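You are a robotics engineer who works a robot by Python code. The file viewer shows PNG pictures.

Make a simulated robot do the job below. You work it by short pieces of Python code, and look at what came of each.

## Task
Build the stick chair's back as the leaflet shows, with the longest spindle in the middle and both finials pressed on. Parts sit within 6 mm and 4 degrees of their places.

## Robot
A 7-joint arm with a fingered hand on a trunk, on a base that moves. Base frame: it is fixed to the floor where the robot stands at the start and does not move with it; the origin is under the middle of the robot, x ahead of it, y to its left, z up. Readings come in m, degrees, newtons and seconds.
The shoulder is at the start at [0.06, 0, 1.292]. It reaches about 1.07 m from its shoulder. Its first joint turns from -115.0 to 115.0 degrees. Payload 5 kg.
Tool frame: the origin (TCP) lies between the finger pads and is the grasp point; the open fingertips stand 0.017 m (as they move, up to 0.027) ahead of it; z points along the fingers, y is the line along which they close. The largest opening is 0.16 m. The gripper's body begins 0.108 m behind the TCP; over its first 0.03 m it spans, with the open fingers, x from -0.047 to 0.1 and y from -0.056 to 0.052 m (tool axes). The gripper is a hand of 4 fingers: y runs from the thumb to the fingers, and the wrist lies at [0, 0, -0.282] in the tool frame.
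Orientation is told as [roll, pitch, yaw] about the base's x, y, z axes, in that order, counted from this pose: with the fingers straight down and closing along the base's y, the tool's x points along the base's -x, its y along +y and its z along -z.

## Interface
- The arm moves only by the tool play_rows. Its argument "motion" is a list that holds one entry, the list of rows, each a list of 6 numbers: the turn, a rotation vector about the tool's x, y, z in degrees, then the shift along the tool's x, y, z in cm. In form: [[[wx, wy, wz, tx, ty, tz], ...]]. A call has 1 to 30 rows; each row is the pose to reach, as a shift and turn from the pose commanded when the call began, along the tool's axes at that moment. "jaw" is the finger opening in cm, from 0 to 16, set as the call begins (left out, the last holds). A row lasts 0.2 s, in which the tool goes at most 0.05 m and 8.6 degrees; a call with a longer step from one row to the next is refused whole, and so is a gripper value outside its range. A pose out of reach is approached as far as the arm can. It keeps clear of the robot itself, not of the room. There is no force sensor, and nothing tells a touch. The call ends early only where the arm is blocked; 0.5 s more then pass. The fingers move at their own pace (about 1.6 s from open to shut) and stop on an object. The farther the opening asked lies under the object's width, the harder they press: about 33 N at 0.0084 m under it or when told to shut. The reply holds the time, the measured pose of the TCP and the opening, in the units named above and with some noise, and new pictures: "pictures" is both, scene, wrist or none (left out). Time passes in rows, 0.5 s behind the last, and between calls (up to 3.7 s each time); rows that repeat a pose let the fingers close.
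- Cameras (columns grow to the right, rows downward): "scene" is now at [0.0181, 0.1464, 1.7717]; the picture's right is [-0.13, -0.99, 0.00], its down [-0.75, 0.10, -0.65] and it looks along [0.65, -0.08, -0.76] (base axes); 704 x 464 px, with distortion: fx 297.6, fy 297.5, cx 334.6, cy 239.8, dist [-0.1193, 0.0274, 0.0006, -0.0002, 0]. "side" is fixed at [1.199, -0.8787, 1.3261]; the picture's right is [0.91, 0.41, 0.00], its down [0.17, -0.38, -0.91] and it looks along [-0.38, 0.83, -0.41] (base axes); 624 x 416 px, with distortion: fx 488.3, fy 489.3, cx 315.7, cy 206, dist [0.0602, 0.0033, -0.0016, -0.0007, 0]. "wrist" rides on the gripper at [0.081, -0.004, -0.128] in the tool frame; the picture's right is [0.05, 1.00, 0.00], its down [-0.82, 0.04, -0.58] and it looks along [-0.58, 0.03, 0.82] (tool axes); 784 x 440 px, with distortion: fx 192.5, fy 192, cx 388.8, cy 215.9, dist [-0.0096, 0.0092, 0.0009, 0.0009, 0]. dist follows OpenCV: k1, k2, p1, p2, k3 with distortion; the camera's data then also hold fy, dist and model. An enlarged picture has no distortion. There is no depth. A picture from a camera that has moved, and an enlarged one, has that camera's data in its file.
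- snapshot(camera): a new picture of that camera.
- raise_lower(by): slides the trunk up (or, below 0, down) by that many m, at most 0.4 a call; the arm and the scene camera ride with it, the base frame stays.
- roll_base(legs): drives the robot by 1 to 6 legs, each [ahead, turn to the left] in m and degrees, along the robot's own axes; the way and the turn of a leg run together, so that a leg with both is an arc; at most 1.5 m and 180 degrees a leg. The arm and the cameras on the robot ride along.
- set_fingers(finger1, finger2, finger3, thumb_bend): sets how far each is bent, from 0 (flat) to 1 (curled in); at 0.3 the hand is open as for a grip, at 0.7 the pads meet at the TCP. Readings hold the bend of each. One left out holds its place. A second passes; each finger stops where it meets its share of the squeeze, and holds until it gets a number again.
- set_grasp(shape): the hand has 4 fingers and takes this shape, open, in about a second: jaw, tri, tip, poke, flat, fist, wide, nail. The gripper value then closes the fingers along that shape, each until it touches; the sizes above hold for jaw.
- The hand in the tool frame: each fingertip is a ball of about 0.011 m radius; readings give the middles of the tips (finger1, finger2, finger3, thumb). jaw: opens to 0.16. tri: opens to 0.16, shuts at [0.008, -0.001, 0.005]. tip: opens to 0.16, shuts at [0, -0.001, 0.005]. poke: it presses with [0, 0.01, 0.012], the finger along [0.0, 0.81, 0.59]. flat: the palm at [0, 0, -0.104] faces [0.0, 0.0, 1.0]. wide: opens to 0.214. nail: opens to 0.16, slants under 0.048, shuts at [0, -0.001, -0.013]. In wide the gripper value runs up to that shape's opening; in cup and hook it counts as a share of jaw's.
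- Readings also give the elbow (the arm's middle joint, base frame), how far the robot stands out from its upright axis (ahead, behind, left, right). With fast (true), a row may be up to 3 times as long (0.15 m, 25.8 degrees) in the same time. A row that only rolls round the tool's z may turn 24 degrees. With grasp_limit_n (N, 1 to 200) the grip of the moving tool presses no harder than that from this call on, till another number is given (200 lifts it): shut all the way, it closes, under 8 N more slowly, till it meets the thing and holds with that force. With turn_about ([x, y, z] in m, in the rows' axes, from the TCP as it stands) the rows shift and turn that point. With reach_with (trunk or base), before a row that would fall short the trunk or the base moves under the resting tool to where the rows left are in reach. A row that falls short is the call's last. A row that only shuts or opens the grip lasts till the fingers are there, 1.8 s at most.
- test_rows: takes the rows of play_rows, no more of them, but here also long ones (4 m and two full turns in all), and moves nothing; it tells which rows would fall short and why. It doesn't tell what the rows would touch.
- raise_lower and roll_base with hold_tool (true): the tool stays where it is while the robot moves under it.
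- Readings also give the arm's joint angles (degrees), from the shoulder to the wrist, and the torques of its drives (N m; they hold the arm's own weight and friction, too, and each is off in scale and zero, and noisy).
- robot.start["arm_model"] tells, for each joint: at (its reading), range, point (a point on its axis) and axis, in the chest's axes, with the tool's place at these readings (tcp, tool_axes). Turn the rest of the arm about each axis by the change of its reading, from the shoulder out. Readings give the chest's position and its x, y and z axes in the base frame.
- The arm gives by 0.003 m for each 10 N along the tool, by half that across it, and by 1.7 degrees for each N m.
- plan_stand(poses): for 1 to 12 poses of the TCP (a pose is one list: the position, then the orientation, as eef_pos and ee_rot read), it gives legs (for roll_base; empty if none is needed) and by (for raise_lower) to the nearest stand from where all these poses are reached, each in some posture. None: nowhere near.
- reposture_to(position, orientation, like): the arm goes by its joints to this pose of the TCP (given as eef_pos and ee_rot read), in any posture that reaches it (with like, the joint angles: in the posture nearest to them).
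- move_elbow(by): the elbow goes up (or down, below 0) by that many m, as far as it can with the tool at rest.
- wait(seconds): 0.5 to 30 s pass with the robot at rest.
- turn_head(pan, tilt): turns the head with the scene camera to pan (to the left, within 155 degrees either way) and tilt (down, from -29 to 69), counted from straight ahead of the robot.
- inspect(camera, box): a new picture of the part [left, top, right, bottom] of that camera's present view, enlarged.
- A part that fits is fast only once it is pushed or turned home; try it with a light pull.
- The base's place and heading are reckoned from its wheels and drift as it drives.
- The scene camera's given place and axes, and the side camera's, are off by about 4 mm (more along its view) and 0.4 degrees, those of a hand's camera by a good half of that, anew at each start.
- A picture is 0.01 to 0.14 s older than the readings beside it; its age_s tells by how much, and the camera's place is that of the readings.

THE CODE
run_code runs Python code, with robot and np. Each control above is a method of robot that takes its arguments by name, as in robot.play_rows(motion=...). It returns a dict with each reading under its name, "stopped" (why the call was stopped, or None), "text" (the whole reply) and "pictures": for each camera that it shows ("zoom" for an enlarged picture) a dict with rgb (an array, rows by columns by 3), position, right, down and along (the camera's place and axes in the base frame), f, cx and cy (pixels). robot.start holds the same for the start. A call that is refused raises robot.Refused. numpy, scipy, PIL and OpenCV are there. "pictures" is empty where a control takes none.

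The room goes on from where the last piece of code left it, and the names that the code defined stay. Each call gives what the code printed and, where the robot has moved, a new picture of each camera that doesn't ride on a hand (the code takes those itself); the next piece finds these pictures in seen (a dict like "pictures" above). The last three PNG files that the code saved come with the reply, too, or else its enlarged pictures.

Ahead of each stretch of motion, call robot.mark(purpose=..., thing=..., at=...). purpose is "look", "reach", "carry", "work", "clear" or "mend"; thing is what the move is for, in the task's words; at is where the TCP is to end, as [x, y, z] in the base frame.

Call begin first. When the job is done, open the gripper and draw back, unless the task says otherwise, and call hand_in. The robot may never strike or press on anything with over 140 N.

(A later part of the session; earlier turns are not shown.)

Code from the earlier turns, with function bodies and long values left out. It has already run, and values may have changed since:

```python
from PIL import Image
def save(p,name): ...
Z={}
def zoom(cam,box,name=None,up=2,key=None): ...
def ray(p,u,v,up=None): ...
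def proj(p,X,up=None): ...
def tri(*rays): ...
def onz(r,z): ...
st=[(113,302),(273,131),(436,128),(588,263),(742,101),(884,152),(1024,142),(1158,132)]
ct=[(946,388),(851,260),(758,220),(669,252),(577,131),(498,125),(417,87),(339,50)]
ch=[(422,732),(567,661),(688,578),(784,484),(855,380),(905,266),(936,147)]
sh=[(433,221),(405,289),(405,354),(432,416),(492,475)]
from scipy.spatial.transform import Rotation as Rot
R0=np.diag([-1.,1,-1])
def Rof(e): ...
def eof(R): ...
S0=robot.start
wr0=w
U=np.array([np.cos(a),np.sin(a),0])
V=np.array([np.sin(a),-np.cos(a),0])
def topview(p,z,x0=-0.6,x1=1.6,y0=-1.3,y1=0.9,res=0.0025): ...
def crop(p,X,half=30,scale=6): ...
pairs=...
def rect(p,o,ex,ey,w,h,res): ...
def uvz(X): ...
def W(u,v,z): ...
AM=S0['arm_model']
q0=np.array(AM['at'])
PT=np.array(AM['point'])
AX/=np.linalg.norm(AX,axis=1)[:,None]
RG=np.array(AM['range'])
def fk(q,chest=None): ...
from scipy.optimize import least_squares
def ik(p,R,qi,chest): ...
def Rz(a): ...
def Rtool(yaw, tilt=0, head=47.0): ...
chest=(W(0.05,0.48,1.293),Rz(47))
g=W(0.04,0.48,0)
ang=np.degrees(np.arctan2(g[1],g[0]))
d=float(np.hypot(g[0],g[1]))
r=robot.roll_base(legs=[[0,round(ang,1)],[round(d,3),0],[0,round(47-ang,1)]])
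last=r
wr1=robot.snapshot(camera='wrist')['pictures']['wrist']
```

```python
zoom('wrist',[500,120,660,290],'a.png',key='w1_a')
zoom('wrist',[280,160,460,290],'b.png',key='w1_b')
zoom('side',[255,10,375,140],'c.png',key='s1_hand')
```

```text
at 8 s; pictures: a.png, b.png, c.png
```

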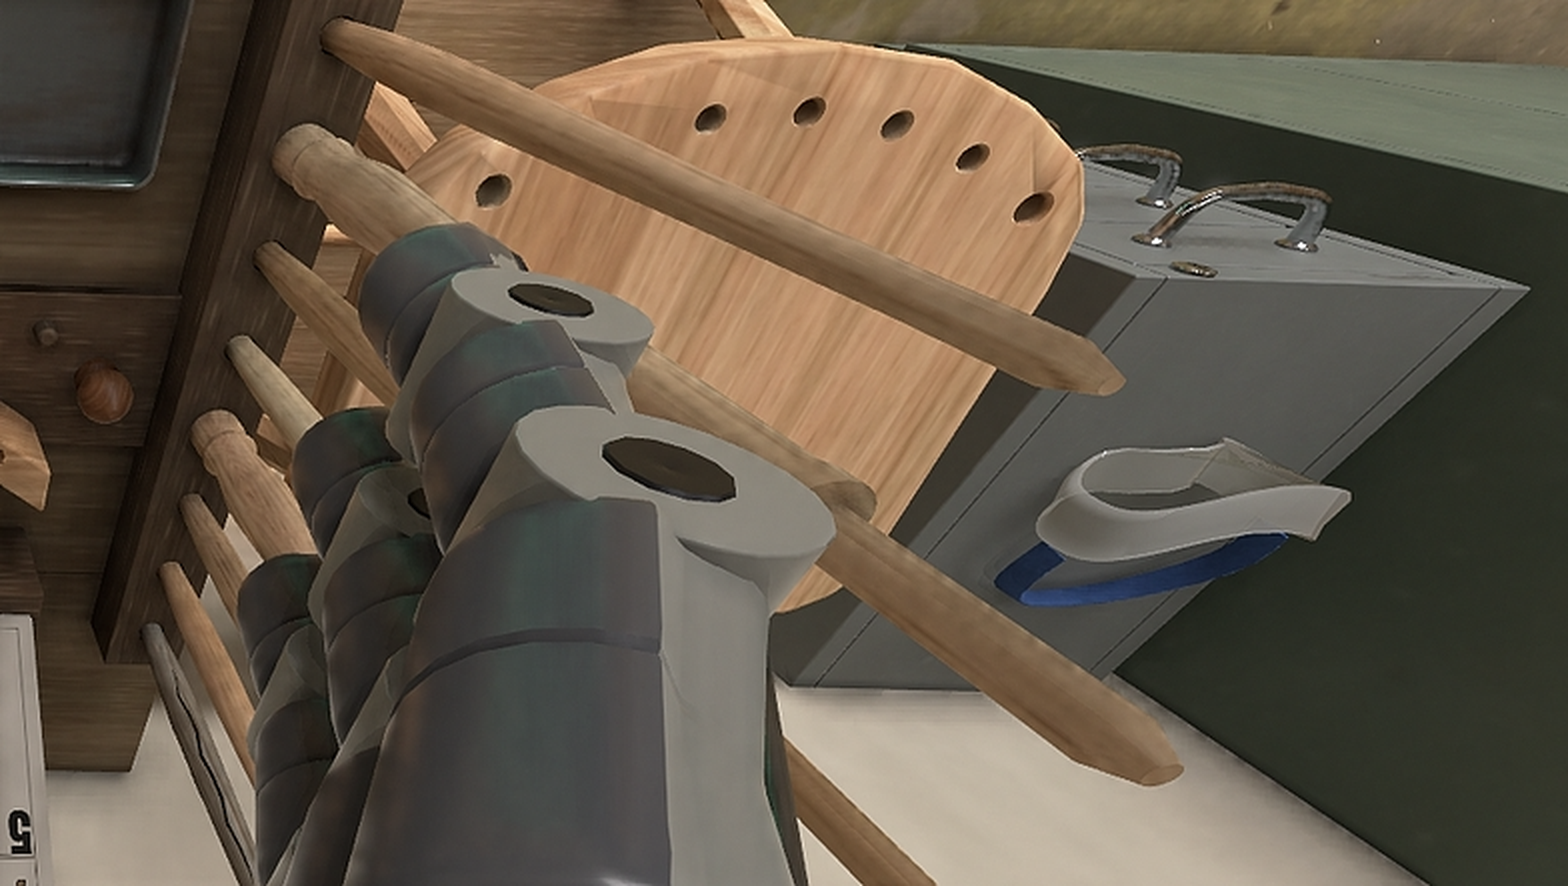

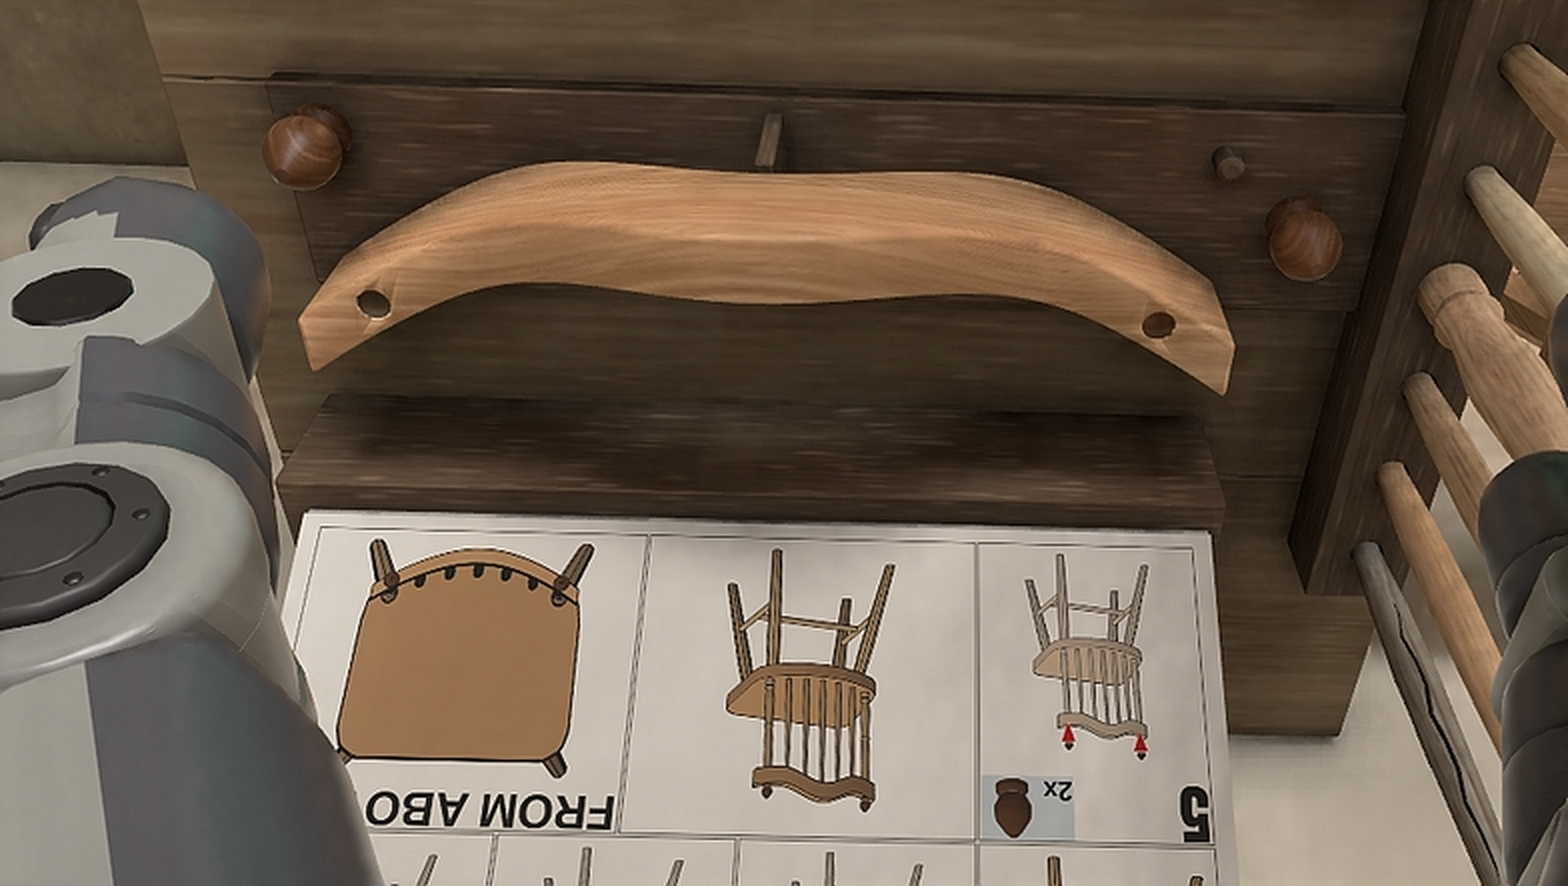

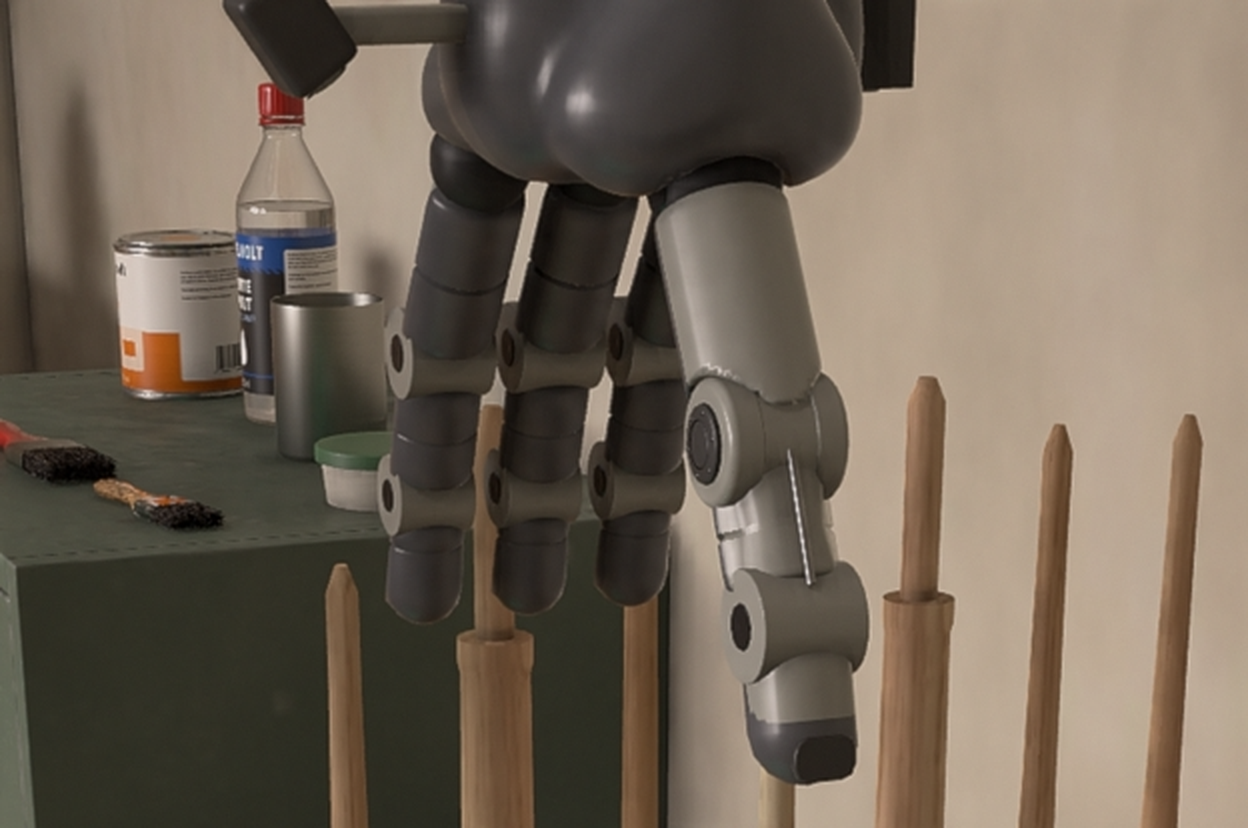

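```python
def camname(p):
    return 'side' if abs(p['position'][0]-1.199)<1e-3 and abs(p['position'][1]+0.8787)<1e-3 else ('scene' if p['position'][2]>1.5 else 'wrist')
ST={0:dict(P=np.array(S0['eef_pos']),R=Rof(S0['ee_rot']),tips=np.array(S0['fingertips'])),1:dict(P=np.array(last['eef_pos']),R=Rof(last['ee_rot']),tips=np.array(last['fingertips']))}
OBS=[]
def ob(p,state,name,u,v,sig=2.0,up=None,cam=None):
    if isinstance(p,str): p=Z[p]
    up=p.get('up',1) if up is None else up
    o,d=ray(p,u,v,up); C=np.stack([p['right'],p['down'],p['along']],1); C=Rot.from_matrix(C).as_matrix()
    Cr=np.stack([p['right'],p['down'],p['along']],1)
    dc=np.linalg.solve(Cr,d); dc/=np.linalg.norm(dc)
    OBS.append(dict(cam=cam or camname(p),st=state,name=name,o=o,C=C,dc=dc,sig=sig/(p['f']*up)*dc[2]+2e-4))
for i in range(8):
    ob('s_tips',0,'T%d'%i,*st[i]); ob('c_rack',0,'T%d'%i,*ct[i])
for i in range(7): ob('c_seat',0,'H%d'%i,*ch[i])
for i in range(5): ob('s_seat',0,'H%d'%i,*sh[i])
for i,c in enumerate([(1290,217),(1230,235),(1179,256),(1135,281),(1097,310)]): ob(wr0,0,'H%d'%i,*c,up=2,sig=1.5)
for i,c in enumerate([(174,465),(344,529),(519,558),(693,550),(865,509),(1032,434),(1191,330)]): ob('c1_seat',1,'H%d'%i,*c)
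for i,c in zip([0,1,2,3,4,6],[(1034,208),(973,157),(897,124),(809,111),(711,118),(494,190)]): ob('w1_a',1,'H%d'%i,*c)
for i,c in enumerate([(512,604),(498,468),(473,399),(447,380),(435,259),(414,224),(398,168),(382,117)]): ob('c1_rack',1,'T%d'%i,*c)
ob('w1_a',1,'T0',1112,384); ob('w1_a',1,'T1',1162,775)
ob('s_rail',0,'RA',837,483);ob('c_rail',0,'RA',670,167);ob('s_rail',0,'RB',374,85);ob('c_rail',0,'RB',314,511,3)
ob('c1_rack',1,'RA',977,522);ob('c1_rack',1,'RB',565,572);ob('w1_b',1,'RA',374,303);ob('w1_b',1,'RB',1159,324)
for n,((k,u,v),c) in enumerate(pairs): ob(k,0,'L%d'%n,u,v); ob('c_leaf',0,'L%d'%n,*c)
ob('w1_b',1,'L1',320,527);ob('w1_b',1,'L2',648,535);ob('w1_b',1,'L4',618,832);ob('c1_rack',1,'L3',487,119);ob('c1_rack',1,'L4',803,260);ob('c1_rack',1,'L0',984,242)
ob('s_rail',0,'FA',764,596,3);ob('c_rail',0,'FA',775,191,3)
ob('s_feet',0,'PEG',729,685);ob('w1_b',1,'PEG',1231,167);ob('c1_rack',1,'PEG',536,666)
# hand points (tool frame)
ob('c_hand',0,'t_c1a',480,735);ob('c_hand',0,'t_c1b',572,650);ob('c1_rack',1,'t_c1a',850,567);ob('c1_rack',1,'t_c1b',904,517)
ob('w1_a',1,'t_c1a',551,300);ob('w1_a',1,'t_c1b',669,470);ob('s1_hand',1,'t_c1a',387,493);ob('s1_hand',1,'t_c1b',397,352)
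ob('w1_b',1,'t_cta',72,297);ob('s1_hand',1,'t_cta',740,628)
ob('c_hand',0,'t_c2a',442,650);ob('s1_hand',1,'t_c2a',494,486);ob('c_hand',0,'t_c3a',406,569);ob('s1_hand',1,'t_c3a',599,479)
ob('s1_hand',1,'k0',424,586,3);ob('s1_hand',1,'k1',529,578,3);ob('s1_hand',1,'k2',632,570,3);ob('s1_hand',1,'k3',801,732,4)
ob('s_hand',0,'k0',648,556,3);ob('s_hand',0,'k1',722,564,3);ob('s_hand',0,'k2',800,573,3);ob('s_hand',0,'k3',176,688,4)
ob('c_hand',0,'k0',427,758,4);ob('c_hand',0,'k1',391,675,4);ob('c_hand',0,'k2',356,597,4)
CAMS=['scene','side','wrist']
PTS={}
def T01(x,o,C=None):
    Rr=Rz(np.degrees(x[2])); c=np.array([0.37,-0.29,0]); o2=Rr@(o-c)+c+np.array([x[0],x[1],0])
    return o2 if C is None else (o2,Rr@C)
CAL=np.zeros(21)
def campose(cam,o,C,stand0,cal):
    k=CAMS.index(cam)*6; o=o+C@cal[k:k+3]; C=C@Rot.from_rotvec(cal[k+3:k+6]).as_matrix()
    if stand0 or cam=='side': o,C=T01(cal[18:21],o,C)
    return o,C
SC={}
def solve(verbose=True):
    global CAL
    names=sorted({b['name'] for b in OBS if b['name'][0]!='k'}); sts=sorted({b['st'] for b in OBS})
    for n in names:
        if n not in PTS:
            rs=[]
            for b in OBS:
                if b['name']==n:
                    o,C=campose(b['cam'],b['o'],b['C'],b['st']==0,CAL); d=C@b['dc']
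                    if n[:2]=='t_':
                        s=ST[b['st']];Pp,Rr=(s['P'],s['R']) if b['st'] else T01(CAL[18:],s['P'],s['R']); o=Rr.T@(o-Pp);d=Rr.T@d
                    rs.append((o,d))
            PTS[n]=tri(*rs)[0]
    x0=np.r_[CAL,np.concatenate([SC.get(s,np.zeros(6)) for s in sts]),np.concatenate([PTS[n] for n in names])]
    pri=np.r_[[.003,.003,.005]+[.005]*3,[.003,.003,.005]+[.005]*3,[.002,.002,.003]+[.003]*3,[.03,.03,.03],([.0004]*3+[.001]*3)*len(sts)]
    ix={n:21+6*len(sts)+3*i for i,n in enumerate(names)}
    def f(x):
        res=[];cal=x[:21];cc={};tp={}
        for j,s in enumerate(sts):
            e=x[21+6*j:27+6*j]; dR=Rot.from_rotvec(e[3:]).as_matrix(); tp[s]=(ST[s]['P']+e[:3],dR@ST[s]['R'],dR)
        for b in OBS:
            key=(b['cam'],b['st']); Pp,Rr,dR=tp[b['st']]
            if key not in cc:
                o,C=b['o'],b['C']
                if b['cam']=='wrist': o=Pp+dR@(o-ST[b['st']]['P']);C=dR@C
                cc[key]=campose(b['cam'],o,C,b['st']==0,cal)
            o,C=cc[key]; n=b['name']
            if n[0]=='k' or n[:2]=='t_':
                X=Pp+Rr@(ST[b['st']]['tips'][int(n[1])] if n[0]=='k' else x[ix[n]:ix[n]+3])
                if b['st']==0: X=T01(cal[18:],X)
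            else: X=x[ix[n]:ix[n]+3]
            d=C.T@(X-o); d/=np.linalg.norm(d); res.append((d-b['dc'])/b['sig'])
        return np.r_[np.concatenate(res),x[:len(pri)]/pri]
    s=least_squares(f,x0,x_scale=0.001,loss='soft_l1',f_scale=2.5,max_nfev=30); x=s.x; CAL=x[:21]
    for j,k in enumerate(sts): SC[k]=x[21+6*j:27+6*j]
    for n in names: PTS[n]=x[ix[n]:ix[n]+3]
    e=np.linalg.norm(s.fun[:3*len(OBS)].reshape(-1,3),axis=1)
    sd=np.sqrt(np.diag(np.linalg.inv(s.jac.T@s.jac)))
    if verbose:
        print('rms',np.sqrt((e**2).mean()),[(b['cam'],b['st'],b['name'],round(v,1)) for b,v in zip(OBS,e) if v>2.2])
        for i,c in enumerate(CAMS): print(c,CAL[6*i:6*i+3]*1000,np.degrees(CAL[6*i+3:6*i+6]))
        print('odo',CAL[18:20]*1000,np.degrees(CAL[20]))
        for n in names: print(n,PTS[n] if n[:2]=='t_' else uvz(PTS[n]),(sd[ix[n]:ix[n]+3]*1000).round(1))
solve()
```

```text
rms 0.46297072853290716 []
scene [ 0.0366 -0.3424 -1.9459] [ 0.0615 -0.0776 -0.3331]
side [ 0.0033  0.8585 -0.0008] [ 0.0264  0.1829 -0.2181]
wrist [-0.1206 -1.6525 -4.0278] [-0.1011 -0.1337 -0.0241]
odo [-6.2122  6.9731] 0.006676254484741377
FA [0.6431 0.9903 0.7956] [1.7 2.1 2.4]
H0 [ 0.577  -0.0035  0.6745] [2.  2.4 2.6]
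H1 [0.5495 0.0519 0.6721] [1.9 2.2 2.6]
H2 [0.5331 0.1074 0.6707] [1.8 2.  2.5]
H3 [0.5279 0.1624 0.6704] [1.7 1.9 2.4]
H4 [0.5339 0.2172 0.6707] [1.5 1.7 2.3]
H5 [0.5518 0.2726 0.6708] [2.1 1.9 4.6]
H6 [0.5782 0.3274 0.6758] [1.5 1.6 2.8]
L0 [0.875 1.003 0.935] [2.  1.9 1.7]
L1 [0.8098 1.0036 0.8217] [1.8 1.6 1.9]
L2 [0.8093 0.8532 0.8218] [1.5 1.6 1.9]
L3 [0.9371 0.6022 1.0495] [1.5 1.9 1.4]
L4 [0.8736 0.8528 0.9345] [1.7 1.6 1.6]
PEG [0.6414 0.6018 0.7648] [1.1 1.6 2.1]
RA [0.6964 0.9614 0.807 ] [1.5 1.4 1.9]
RB [0.6947 0.6311 0.8069] [1.2 1.5 2. ]
T0 [0.479  0.5028 1.1094] [0.9 1.  0.8]
T1 [0.5309 0.5025 1.1561] [0.9 1.1 0.8]
T2 [0.5825 0.5021 1.1537] [1.1 1.2 1. ]
T3 [0.6349 0.5019 1.1096] [1.1 1.3 1.1]
T4 [0.6868 0.502  1.1562] [1.2 1.4 1.1]
T5 [0.7385 0.5017 1.1371] [1.2 1.5 1.2]
T6 [0.7907 0.5015 1.1371] [1.3 1.6 1.2]
T7 [0.8426 0.5009 1.1371] [1.4 1.7 1.3]
t_c1a [ 0.041   0.0859 -0.02  ] [0.6 0.8 0.7]
t_c1b [ 0.0419  0.0715 -0.0588] [0.6 0.8 0.7]
t_c2a [ 0.011   0.0859 -0.0199] [0.8 1.  0.8]
t_c3a [-0.0195  0.086  -0.0198] [0.8 1.  0.8]
t_cta [ 0.0128 -0.0846 -0.0188] [0.7 1.1 0.8]
at 8 s; pictures: none, as the robot has not moved
```

```python
def fix(p,stand0=False,cam=None):
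    if isinstance(p,str): p=Z[p]
    C=Rot.from_matrix(np.stack([p['right'],p['down'],p['along']],1)).as_matrix()
    o,C=campose(cam or camname(p),np.array(p['position']),C,stand0,CAL); q=dict(p); q.update(position=o,right=C[:,0],down=C[:,1],along=C[:,2]); return q
A=fix('c_seat',True); zoom('scene',[215,255,335,360],key='c1_seat2'); B=fix('c1_seat2')
from scipy.ndimage import gaussian_filter, map_coordinates
def gray(p): return p['rgb'].astype(float).mean(2)
gA,gB=gray(A),gray(B)
def patchz(u0,v0):
    uu,vv=np.meshgrid(np.arange(-.02,.02,.001),np.arange(-.05,.05,.0005),indexing='ij'); best=[]
    zs=np.arange(.66,.72,.00025)
    for z in zs:
        X=(u0+uu).reshape(-1,1)*U+(v0+vv).reshape(-1,1)*V+np.c_[0*uu.ravel(),0*uu.ravel(),z+0.087*uu.ravel()]
        ims=[]
        for p,g in((A,gA),(B,gB)):
            uv=proj(p,X,1); 
            if uv.min()<0 or uv[:,1].max()>g.shape[0] or uv[:,0].max()>g.shape[1]: return None
            im=map_coordinates(g,[uv[:,1],uv[:,0]],order=1).reshape(uu.shape); im=gaussian_filter(im,1.5)-gaussian_filter(im,12); ims.append(im/np.linalg.norm(im))
        best.append((ims[0]*ims[1]).sum())
    i=np.argmax(best); return zs[i],best[i]
res=[]
for u0 in [.6,.64,.68,.72,.76,.8]:
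    for v0 in [.06,.16,.26]:
        r_=patchz(u0,v0)
        if r_: res.append((u0,v0,*r_)); print(res[-1])
res=np.array(res); g=res[res[:,3]>0.7]; co=np.linalg.lstsq(np.c_[g[:,0]-.528,g[:,1]-.162,np.ones(len(g))],g[:,2],rcond=None)[0]; print(co,np.degrees(np.arctan(co[:2])))
sT=fix('s_tips'); sF=fix('s_feet')
def at_v(p,u,v,vv):
    o,d=ray(p,u,v); return uvz(o+d*(vv-o@V)/(d@V))
def width(p,u1,u2,v,X): 
    return np.linalg.norm(np.cross(ray(p,u1,v)[1],ray(p,u2,v)[1]))*np.linalg.norm(X-p['position'])
print('post tenon',width(sT,255,298,250,PTS['T1']),'shoulder',width(sT,238,320,383,PTS['T1']),at_v(sT,279,382,.5025),'spindle top',width(sT,419,453,170,PTS['T2']),width(sT,416,453,300,PTS['T2']),'foot',width(sF,421,464,530,PTS['T2']-[0,0,.37]))
print(at_v(sF,443,540,.502),at_v(sF,298,570,.502))
```

```text
(0.6, 0.06, np.float64(0.6764999999999982), np.float64(0.9658319031052482))
(0.6, 0.16, np.float64(0.6762499999999982), np.float64(0.9790345252995067))
(0.6, 0.26, np.float64(0.6762499999999982), np.float64(0.9617948252371226))
(0.64, 0.06, np.float64(0.6799999999999978), np.float64(0.9516291459699702))
(0.64, 0.16, np.float64(0.6799999999999978), np.float64(0.9738637537540613))
(0.64, 0.26, np.float64(0.6799999999999978), np.float64(0.9799463730477311))
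(0.68, 0.06, np.float64(0.6837499999999974), np.float64(0.9741625342126047))
(0.68, 0.16, np.float64(0.6834999999999974), np.float64(0.9790395025728067))
(0.72, 0.06, np.float64(0.687499999999997), np.float64(0.9743328569868441))
(0.72, 0.16, np.float64(0.687249999999997), np.float64(0.980904519640682))
(0.76, 0.06, np.float64(0.6909999999999966), np.float64(0.9833099733335458))
(0.76, 0.16, np.float64(0.6909999999999966), np.float64(0.9813374480344286))
(0.8, 0.06, np.float64(0.6947499999999962), np.float64(0.987485436219661))
(0.8, 0.16, np.float64(0.6944999999999962), np.float64(0.9800036707770658))
[ 0.0913 -0.001   0.6698] [ 5.2152 -0.0575]
post tenon 0.012824535574268537 shoulder 0.024650693240192128 [0.5312 0.5025 1.0811] spindle top 0.010291555836561833 0.011296400696140914 foot 0.014508603720261208
[0.5837 0.502  0.7806] [0.5314 0.502  0.7796]
at 8 s; pictures: 066_zoom.png
```

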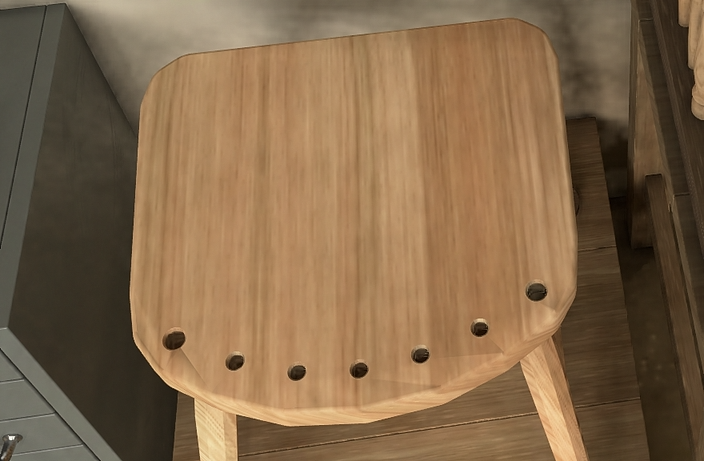

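```python
from scipy.spatial.transform import Slerp
from scipy.interpolate import PchipInterpolator
CMD=dict(P=np.array(last['eef_pos']),R=Rof(last['ee_rot']))
def path(wps,step=0.042,rstep=7.5,ease=2.0,smooth=0.02,start=None,minrows=1):
    P0,R0_=start or (CMD['P'],CMD['R'])
    Ps=[P0]+[np.array(w[0],float) for w in wps]; Rs=[R0_]
    for w in wps: Rs.append(Rs[-1] if w[1] is None else w[1])
    seg=[];DP=[];DR=[];DS=[]
    for i in range(len(wps)):
        L=np.linalg.norm(Ps[i+1]-Ps[i]); rv=Rot.from_matrix(Rs[i+1]@Rs[i].T).as_rotvec(); an=np.degrees(np.linalg.norm(rv))
        sp=wps[i][2] if len(wps[i])>2 else step
        T=max(L/sp,an/rstep,1e-3); n=max(int(T*40),1)
        for k in range(n):
            t=(k+1)/n; DP.append(Ps[i]+(Ps[i+1]-Ps[i])*t); DR.append(Rot.from_rotvec(rv*t).as_matrix()@Rs[i])
    DP=np.array([P0]+DP); DR=np.array([R0_]+DR)
    w=int(ease*40)   # moving average in time: rounds corners and eases both ends
    if w>1:
        pad=lambda a: np.concatenate([np.repeat(a[:1],w-1,0),a,np.repeat(a[-1:],w-1,0)])
        def ma(a):
            c=np.cumsum(np.concatenate([a[:1]*0,pad(a)]),0); return (c[w:]-c[:-w])/w
        DP=ma(DP);DR=ma(DR)
    n=max(int(np.ceil((len(DP)-1)/40)),minrows); idx=np.round(np.linspace(0,len(DP)-1,n+1)[1:]).astype(int)
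    return [(DP[i],Rot.from_matrix(DR[i]).as_matrix()) for i in idx]
def rows_of(ps):
    return [[*map(float,np.degrees(Rot.from_matrix(CMD['R'].T@R).as_rotvec())),*map(float,CMD['R'].T@(P-CMD['P'])*100)] for P,R in ps]
NS=[1]
def note_state(r):
    global last
    last=r; NS[0]+=1; ST[NS[0]]=dict(P=np.array(r['eef_pos']),R=Rof(r['ee_rot']),tips=np.array(r['fingertips']),q=np.array(r['joint angles']),tq=np.array(r['joint torques']),CP=CMD['P'].copy(),CR=CMD['R'].copy())
    s=ST[NS[0]]
    print('st',NS[0],'t',r['clock'],'stopped',r['stopped'],'uvz',uvz(s['P']),'err mm',(uvz(s['P']-CMD['P'])*1000).round(1),'deg',np.degrees(uvz(Rot.from_matrix(s['R']@CMD['R'].T).as_rotvec())).round(2),'open',r['opening'])
    print('  tips',s['tips'].tolist(),'bend',r['bend'],'\n  q',r['joint angles'],'tq',r['joint torques'],'chest z',r['chest position'][2])
def play(ps,**kw):
    while ps:
        part,ps=ps[:30],ps[30:]
        r=robot.play_rows(motion=[rows_of(part)],**kw); kw.pop('jaw',None)
        CMD['P'],CMD['R']=part[-1][0].copy(),part[-1][1].copy(); note_state(r)
        if r['stopped']: print(r['text']); break
    return r
def test(ps): 
    r=robot.test_rows(motion=[rows_of(ps[:30])]); print(len(ps),r['text']); return r
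def mark(purpose,thing,P): robot.mark(purpose=purpose,thing=thing,at=[round(float(x),4) for x in P])
def zat(cam,X,half,name=None,key=None,up=2):
    p=robot.snapshot(camera=cam)['pictures'][cam]; u,v=proj(fix(p),X,1)[0]; h,w_=p['rgb'].shape[:2]; a=h/w_
    u=np.clip(u,half,w_-half); v=np.clip(v,half*a,h-half*a)
    return zoom(cam,[u-half,v-half*a,u+half,v+half*a],name,up,key)
RR=Rtool(0)
G=W(0.531,0.5025,1.099)
mark("reach","first post",G)
r=robot.set_grasp(shape='tip'); note_state(r)
ps=path([(W(0.50,0.66,1.215),RR),(W(0.531,0.5025,1.225),RR),(G+[0,0,.07],RR,0.03),(G,RR,0.025)])
for P_,R_ in ps: print(uvz(P_))
test(ps)
```

```text
st 2 t 9.0 stopped None uvz [0.4841 0.7423 1.1422] err mm [0.1 0.1 0.1] deg [ 0.   0.  -0.1] open 0.16
  tips [[0.0305, 0.123, -0.0125], [0.0002, 0.0907, 0.0056], [-0.0307, 0.1226, -0.013], [0.0003, -0.0932, 0.0039]] bend [0.02, 0.3, 0.02, 0.26] 
  q [36.2, 16.6, 2.1, 114.4, -16.0, 57.2, -138.9] tq [1.37, -26.44, -0.15, -10.46, 0.1, 0.02, -0.34] chest z 1.2923
[0.4854 0.7354 1.1482]
[0.4895 0.7144 1.1668]
[0.4951 0.6854 1.1922]
[0.5013 0.6534 1.2103]
[0.5086 0.6162 1.2178]
[0.5161 0.5782 1.2202]
[0.5238 0.5392 1.2226]
[0.5291 0.512  1.2163]
[0.531  0.5025 1.1959]
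[0.531  0.5025 1.1686]
[0.531  0.5025 1.1443]
[0.531  0.5025 1.1213]
[0.531  0.5025 1.1045]
[0.531  0.5025 1.099 ]
14 every row is in reach
fingertips at the last pose, as now bent (base frame): [[0.62, 0.108, 1.112], [0.664, 0.107, 1.092], [0.661, 0.151, 1.112], [0.798, -0.018, 1.095]]
at 9 s; pictures: scene, side
```

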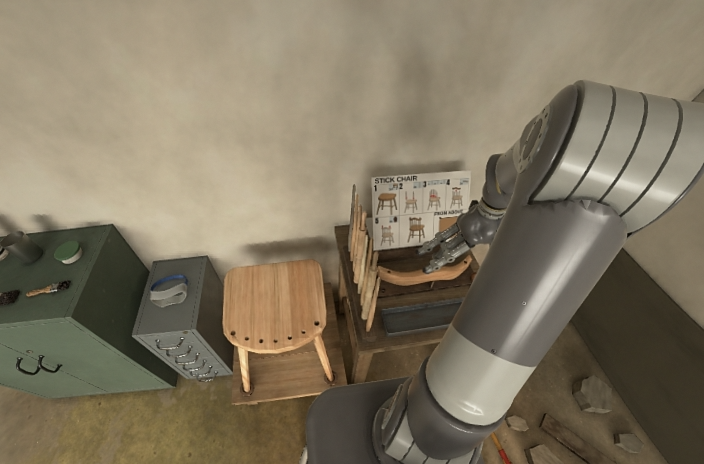

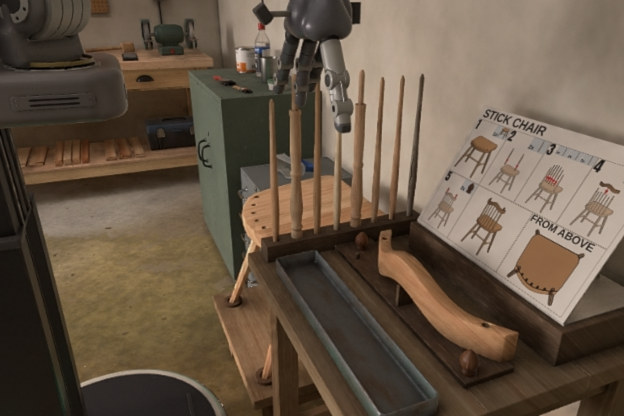

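```python
r=play(ps,jaw=4.0)
zat('side',G+[0,0,.02],70,'a.png',key='s3')
zoom('wrist',[290,100,490,300],'b.png',key='w3')
zat('scene',G+[0,0,.0],60,'c.png',key='c3')
```

```text
st 3 t 12.3 stopped None uvz [0.5307 0.5023 1.0979] err mm [-0.3 -0.2 -1.1] deg [-0.1 -0.2  0. ] open 0.0396
  tips [[0.0299, 0.125, -0.0152], [-0.0001, 0.0298, 0.0061], [-0.0303, 0.1248, -0.0149], [0.0002, -0.0331, 0.0045]] bend [0.01, 0.6, 0.01, 0.6] 
  q [15.2, 16.9, 13.3, 122.8, -18.5, 47.8, -101.3] tq [1.43, -24.58, 0.68, -9.41, 0.13, -0.19, -0.26] chest z 1.2923
at 12 s; pictures: scene, side, a.png, b.png, c.png
```

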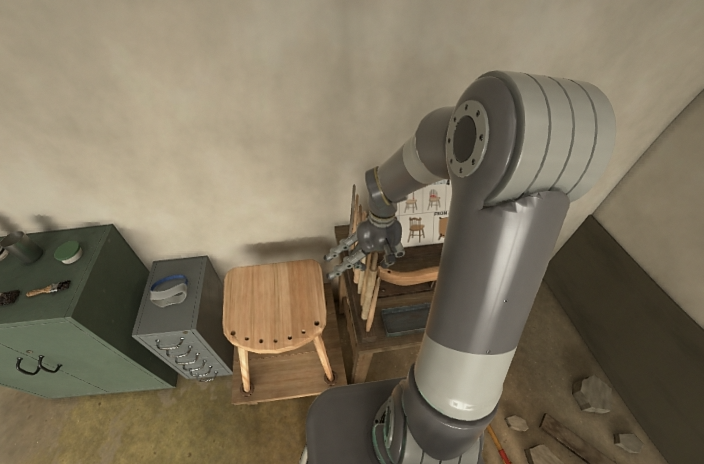

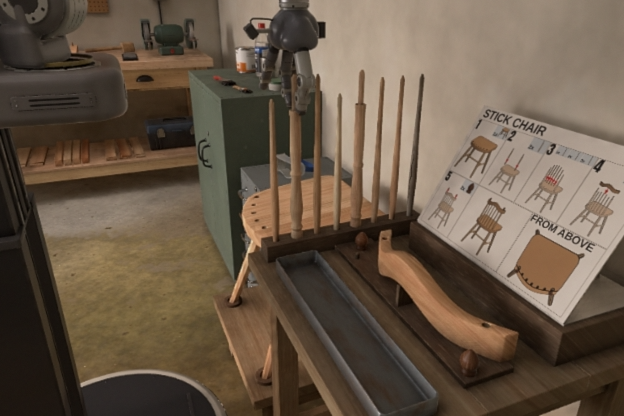

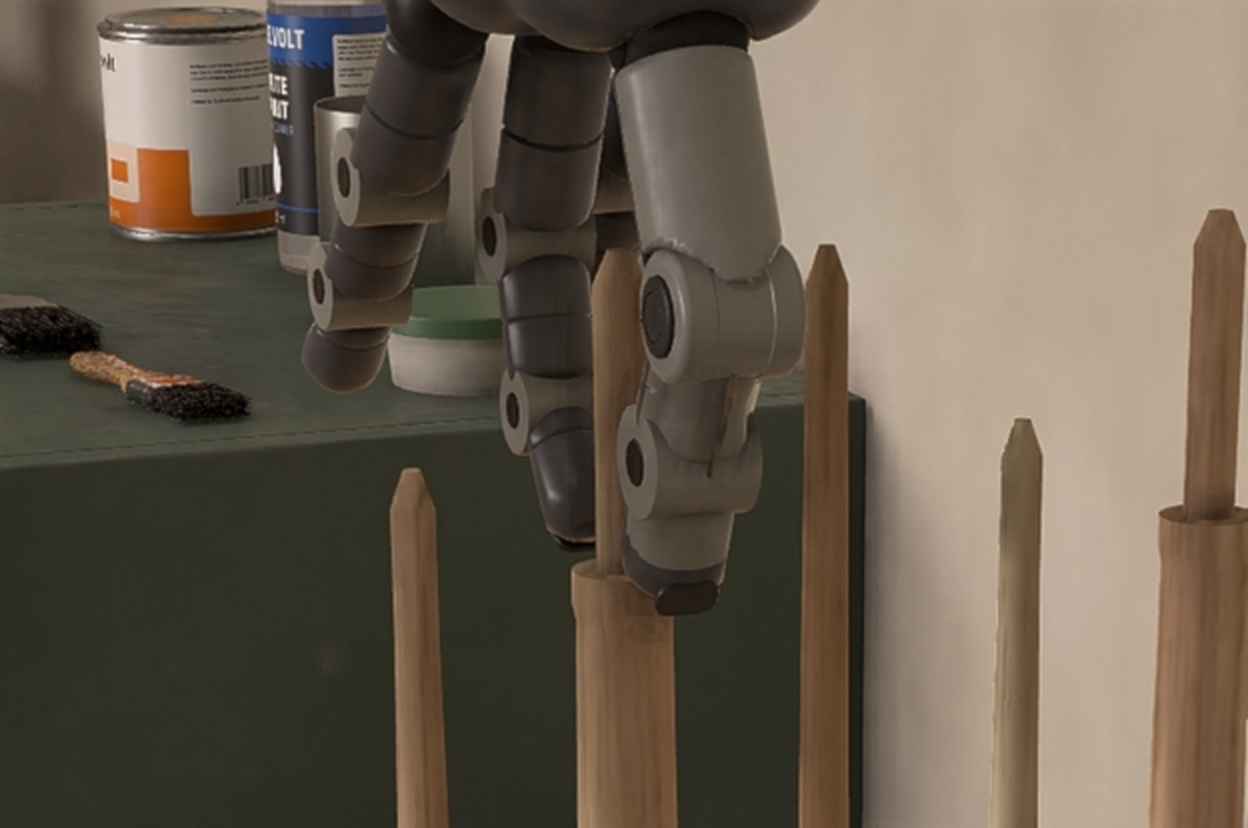

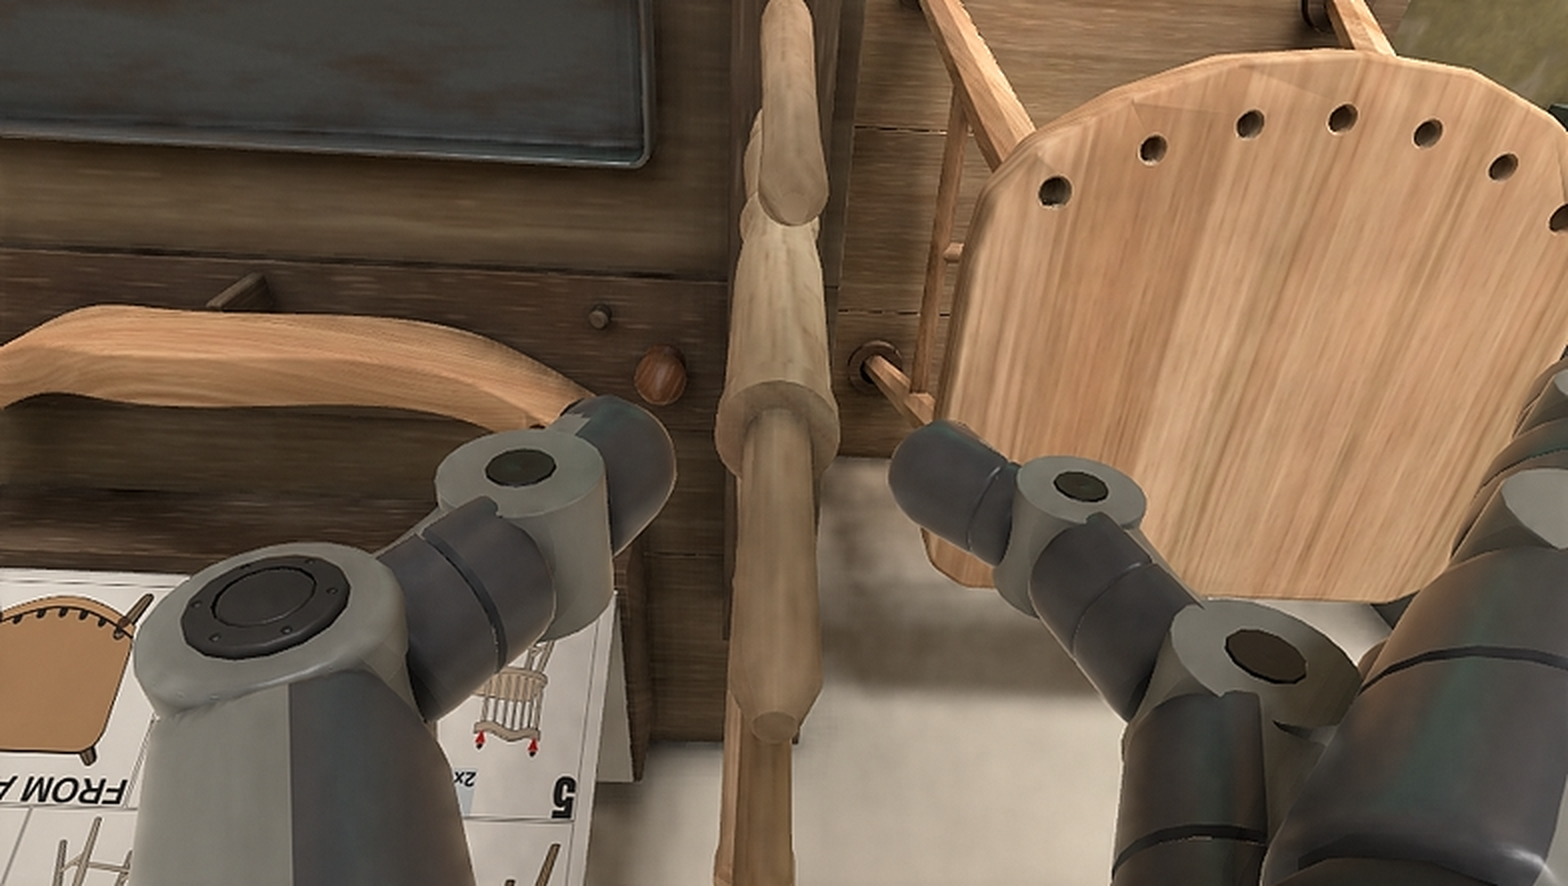

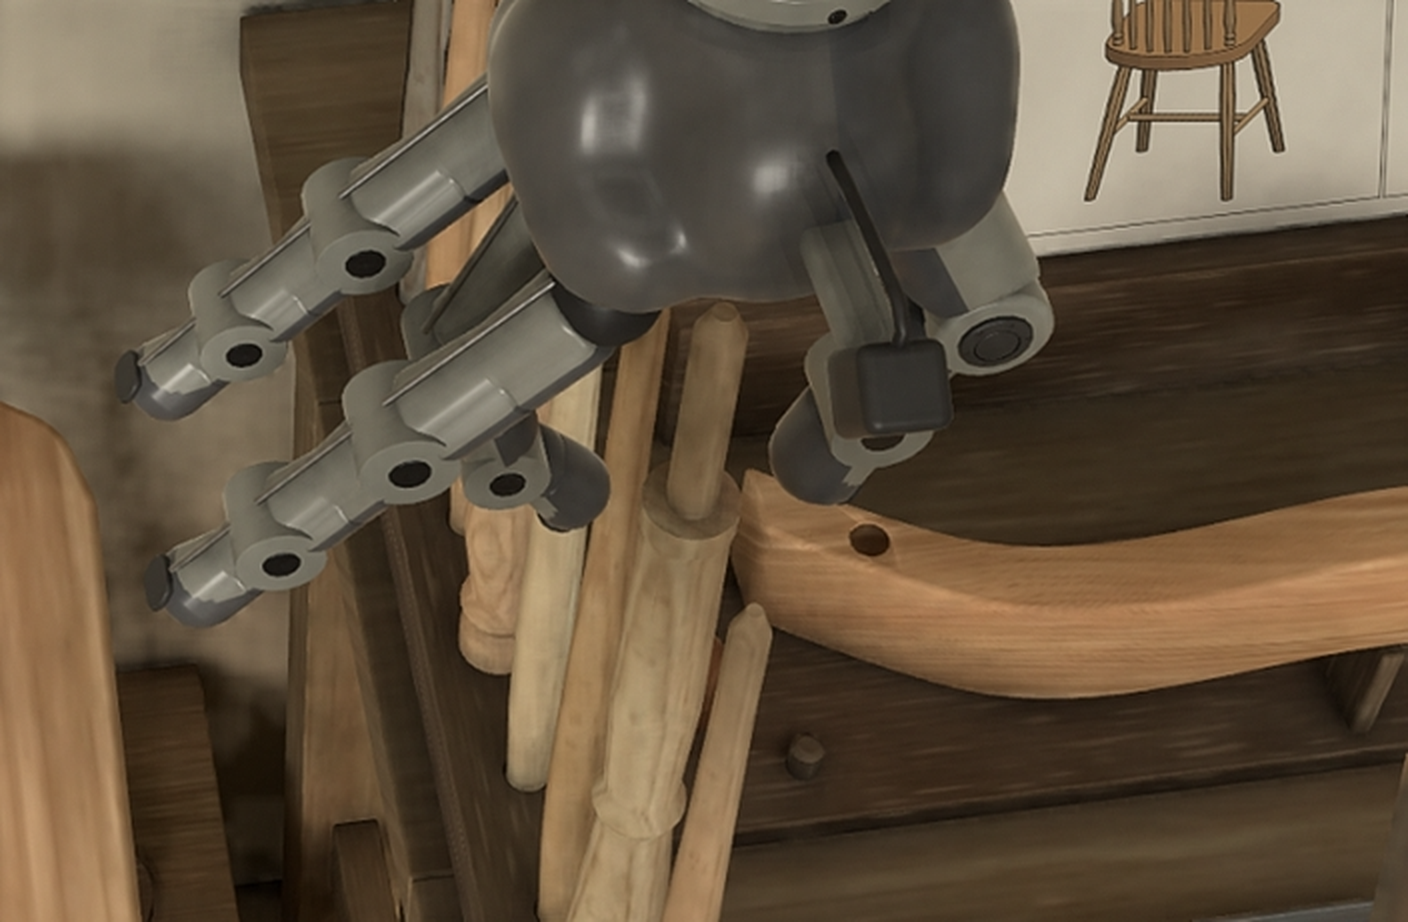

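```python
for i,c in zip([6,5,4,3,2,1],[(1055,191),(1153,149),(1251,124),(1342,119),(1428,133),(1503,167)]): ob('w3',3,'H%d'%i,*c)
ob('w3',3,'T1',775,726);ob('w3',3,'T0',796,205,3);ob('w3',3,'PEG',598,319);ob('c3',3,'T1',724,313);ob('c3',3,'T0',754,610);ob('c3',3,'PEG',806,748);ob('c3',3,'RB',870,540)
ob('s3',3,'T0',411,470);ob('s3',3,'T1',621,249);ob('s3',3,'T2',827,246);ob('s3',3,'T3',1022,420);ob('s3',3,'T4',1221,211)
for n,w_,s_,c_ in [('t_3a',(1080,486),(513,409),(507,484)),('t_3b',(1266,656),(489,236),None),('t_3c',(520,467),(634,463),None),('t_3d',(267,598),(656,315),(995,341))]:
    ob('w3',3,n,*w_);ob('s3',3,n,*s_)
    if c_: ob('c3',3,n,*c_)
ob('s3',3,'k0',343,355,3);ob('c3',3,'k0',200,590,4);ob('c3',3,'k2',168,384,4)
solve()
def intool(X,s=None):
    s=ST[s or NS[0]]; return s['R'].T@(X-s['P'])
print(intool(PTS['T1'])*1000)
```

```text
rms 0.5282386300994605 []
scene [-0.7368  0.3446 -1.1333] [ 0.0805 -0.023  -0.4215]
side [0.4791 0.5727 1.7382] [ 0.0479  0.1091 -0.2605]
wrist [-0.6837 -0.7563 -4.6208] [-0.062  -0.0952 -0.1039]
odo [-4.9298  6.3846] 0.021324889649030978
FA [0.643  0.9904 0.7968] [1.6 2.  2.2]
H0 [ 0.5756 -0.0018  0.6757] [1.4 1.9 2.2]
H1 [0.5483 0.0535 0.6731] [1.3 1.7 2.1]
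H2 [0.5321 0.1089 0.6718] [1.2 1.5 2. ]
H3 [0.527  0.1638 0.6714] [1.2 1.4 2. ]
H4 [0.533  0.2184 0.6718] [1.1 1.3 1.9]
H5 [0.5504 0.2736 0.673 ] [1.2 1.4 3. ]
H6 [0.5773 0.3285 0.6767] [1.1 1.3 2.4]
L0 [0.8747 1.0026 0.9357] [1.7 1.7 1.5]
L1 [0.8094 1.0034 0.8228] [1.6 1.4 1.7]
L2 [0.8087 0.8533 0.8228] [1.3 1.4 1.6]
L3 [0.9362 0.602  1.0499] [1.3 1.6 1.2]
L4 [0.8731 0.8526 0.9352] [1.5 1.4 1.4]
PEG [0.6408 0.6024 0.7657] [0.9 1.  1.5]
RA [0.6962 0.9615 0.8081] [1.4 1.2 1.7]
RB [0.6939 0.632  0.808 ] [1.  1.1 1.6]
T0 [0.4788 0.5034 1.1098] [0.6 0.7 0.7]
T1 [0.5306 0.5032 1.1563] [0.6 0.7 0.6]
T2 [0.5825 0.5023 1.1538] [0.8 1.  0.8]
T3 [0.6346 0.502  1.1096] [0.8 1.1 0.8]
T4 [0.6864 0.502  1.1562] [0.9 1.1 0.8]
T5 [0.738  0.5017 1.1373] [1.1 1.2 1. ]
T6 [0.7901 0.5014 1.1373] [1.1 1.3 1.1]
T7 [0.8419 0.5008 1.1373] [1.2 1.4 1.1]
t_3a [ 0.0102  0.0487 -0.013 ] [0.7 0.7 0.8]
t_3b [ 0.0111  0.0609 -0.0525] [0.9 1.  0.9]
t_3c [ 0.0123 -0.0416 -0.018 ] [0.7 0.7 0.8]
t_3d [ 0.0149 -0.0623 -0.0538] [0.7 0.7 0.7]
t_c1a [ 0.0405  0.086  -0.0202] [0.6 0.7 0.7]
t_c1b [ 0.0413  0.0717 -0.0591] [0.6 0.7 0.6]
t_c2a [ 0.0107  0.0861 -0.0201] [0.7 0.9 0.8]
t_c3a [-0.0198  0.0862 -0.0201] [0.8 1.  0.8]
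t_cta [ 0.0122 -0.0852 -0.0195] [0.6 0.8 0.7]
[  0.2515  -0.9407 -58.4131]
at 12 s; pictures: none, as the robot has not moved
```

```python
r=play([(CMD['P'],CMD['R'])],jaw=0)
zat('side',G+[0,0,.02],70,'a.png',key='s4')
zoom('wrist',[320,120,460,290],'b.png',key='w4')
```

```text
st 4 t 14.2 stopped None uvz [0.5319 0.5025 1.0984] err mm [ 0.9 -0.  -0.6] deg [ 0.6 -0.3 -0. ] open 0.0078
  tips [[0.0295, 0.1129, -0.0056], [-0.0001, 0.0153, 0.0065], [-0.0299, 0.1128, -0.0049], [-0.0002, -0.0137, 0.004]] bend [0.12, 0.68, 0.12, 0.69] 
  q [15.8, 16.9, 13.6, 122.8, -17.6, 47.7, -102.2] tq [1.97, -23.81, -0.04, -9.79, -0.21, -0.2, -0.34] chest z 1.2923
at 14 s; pictures: scene, side, a.png, b.png
```

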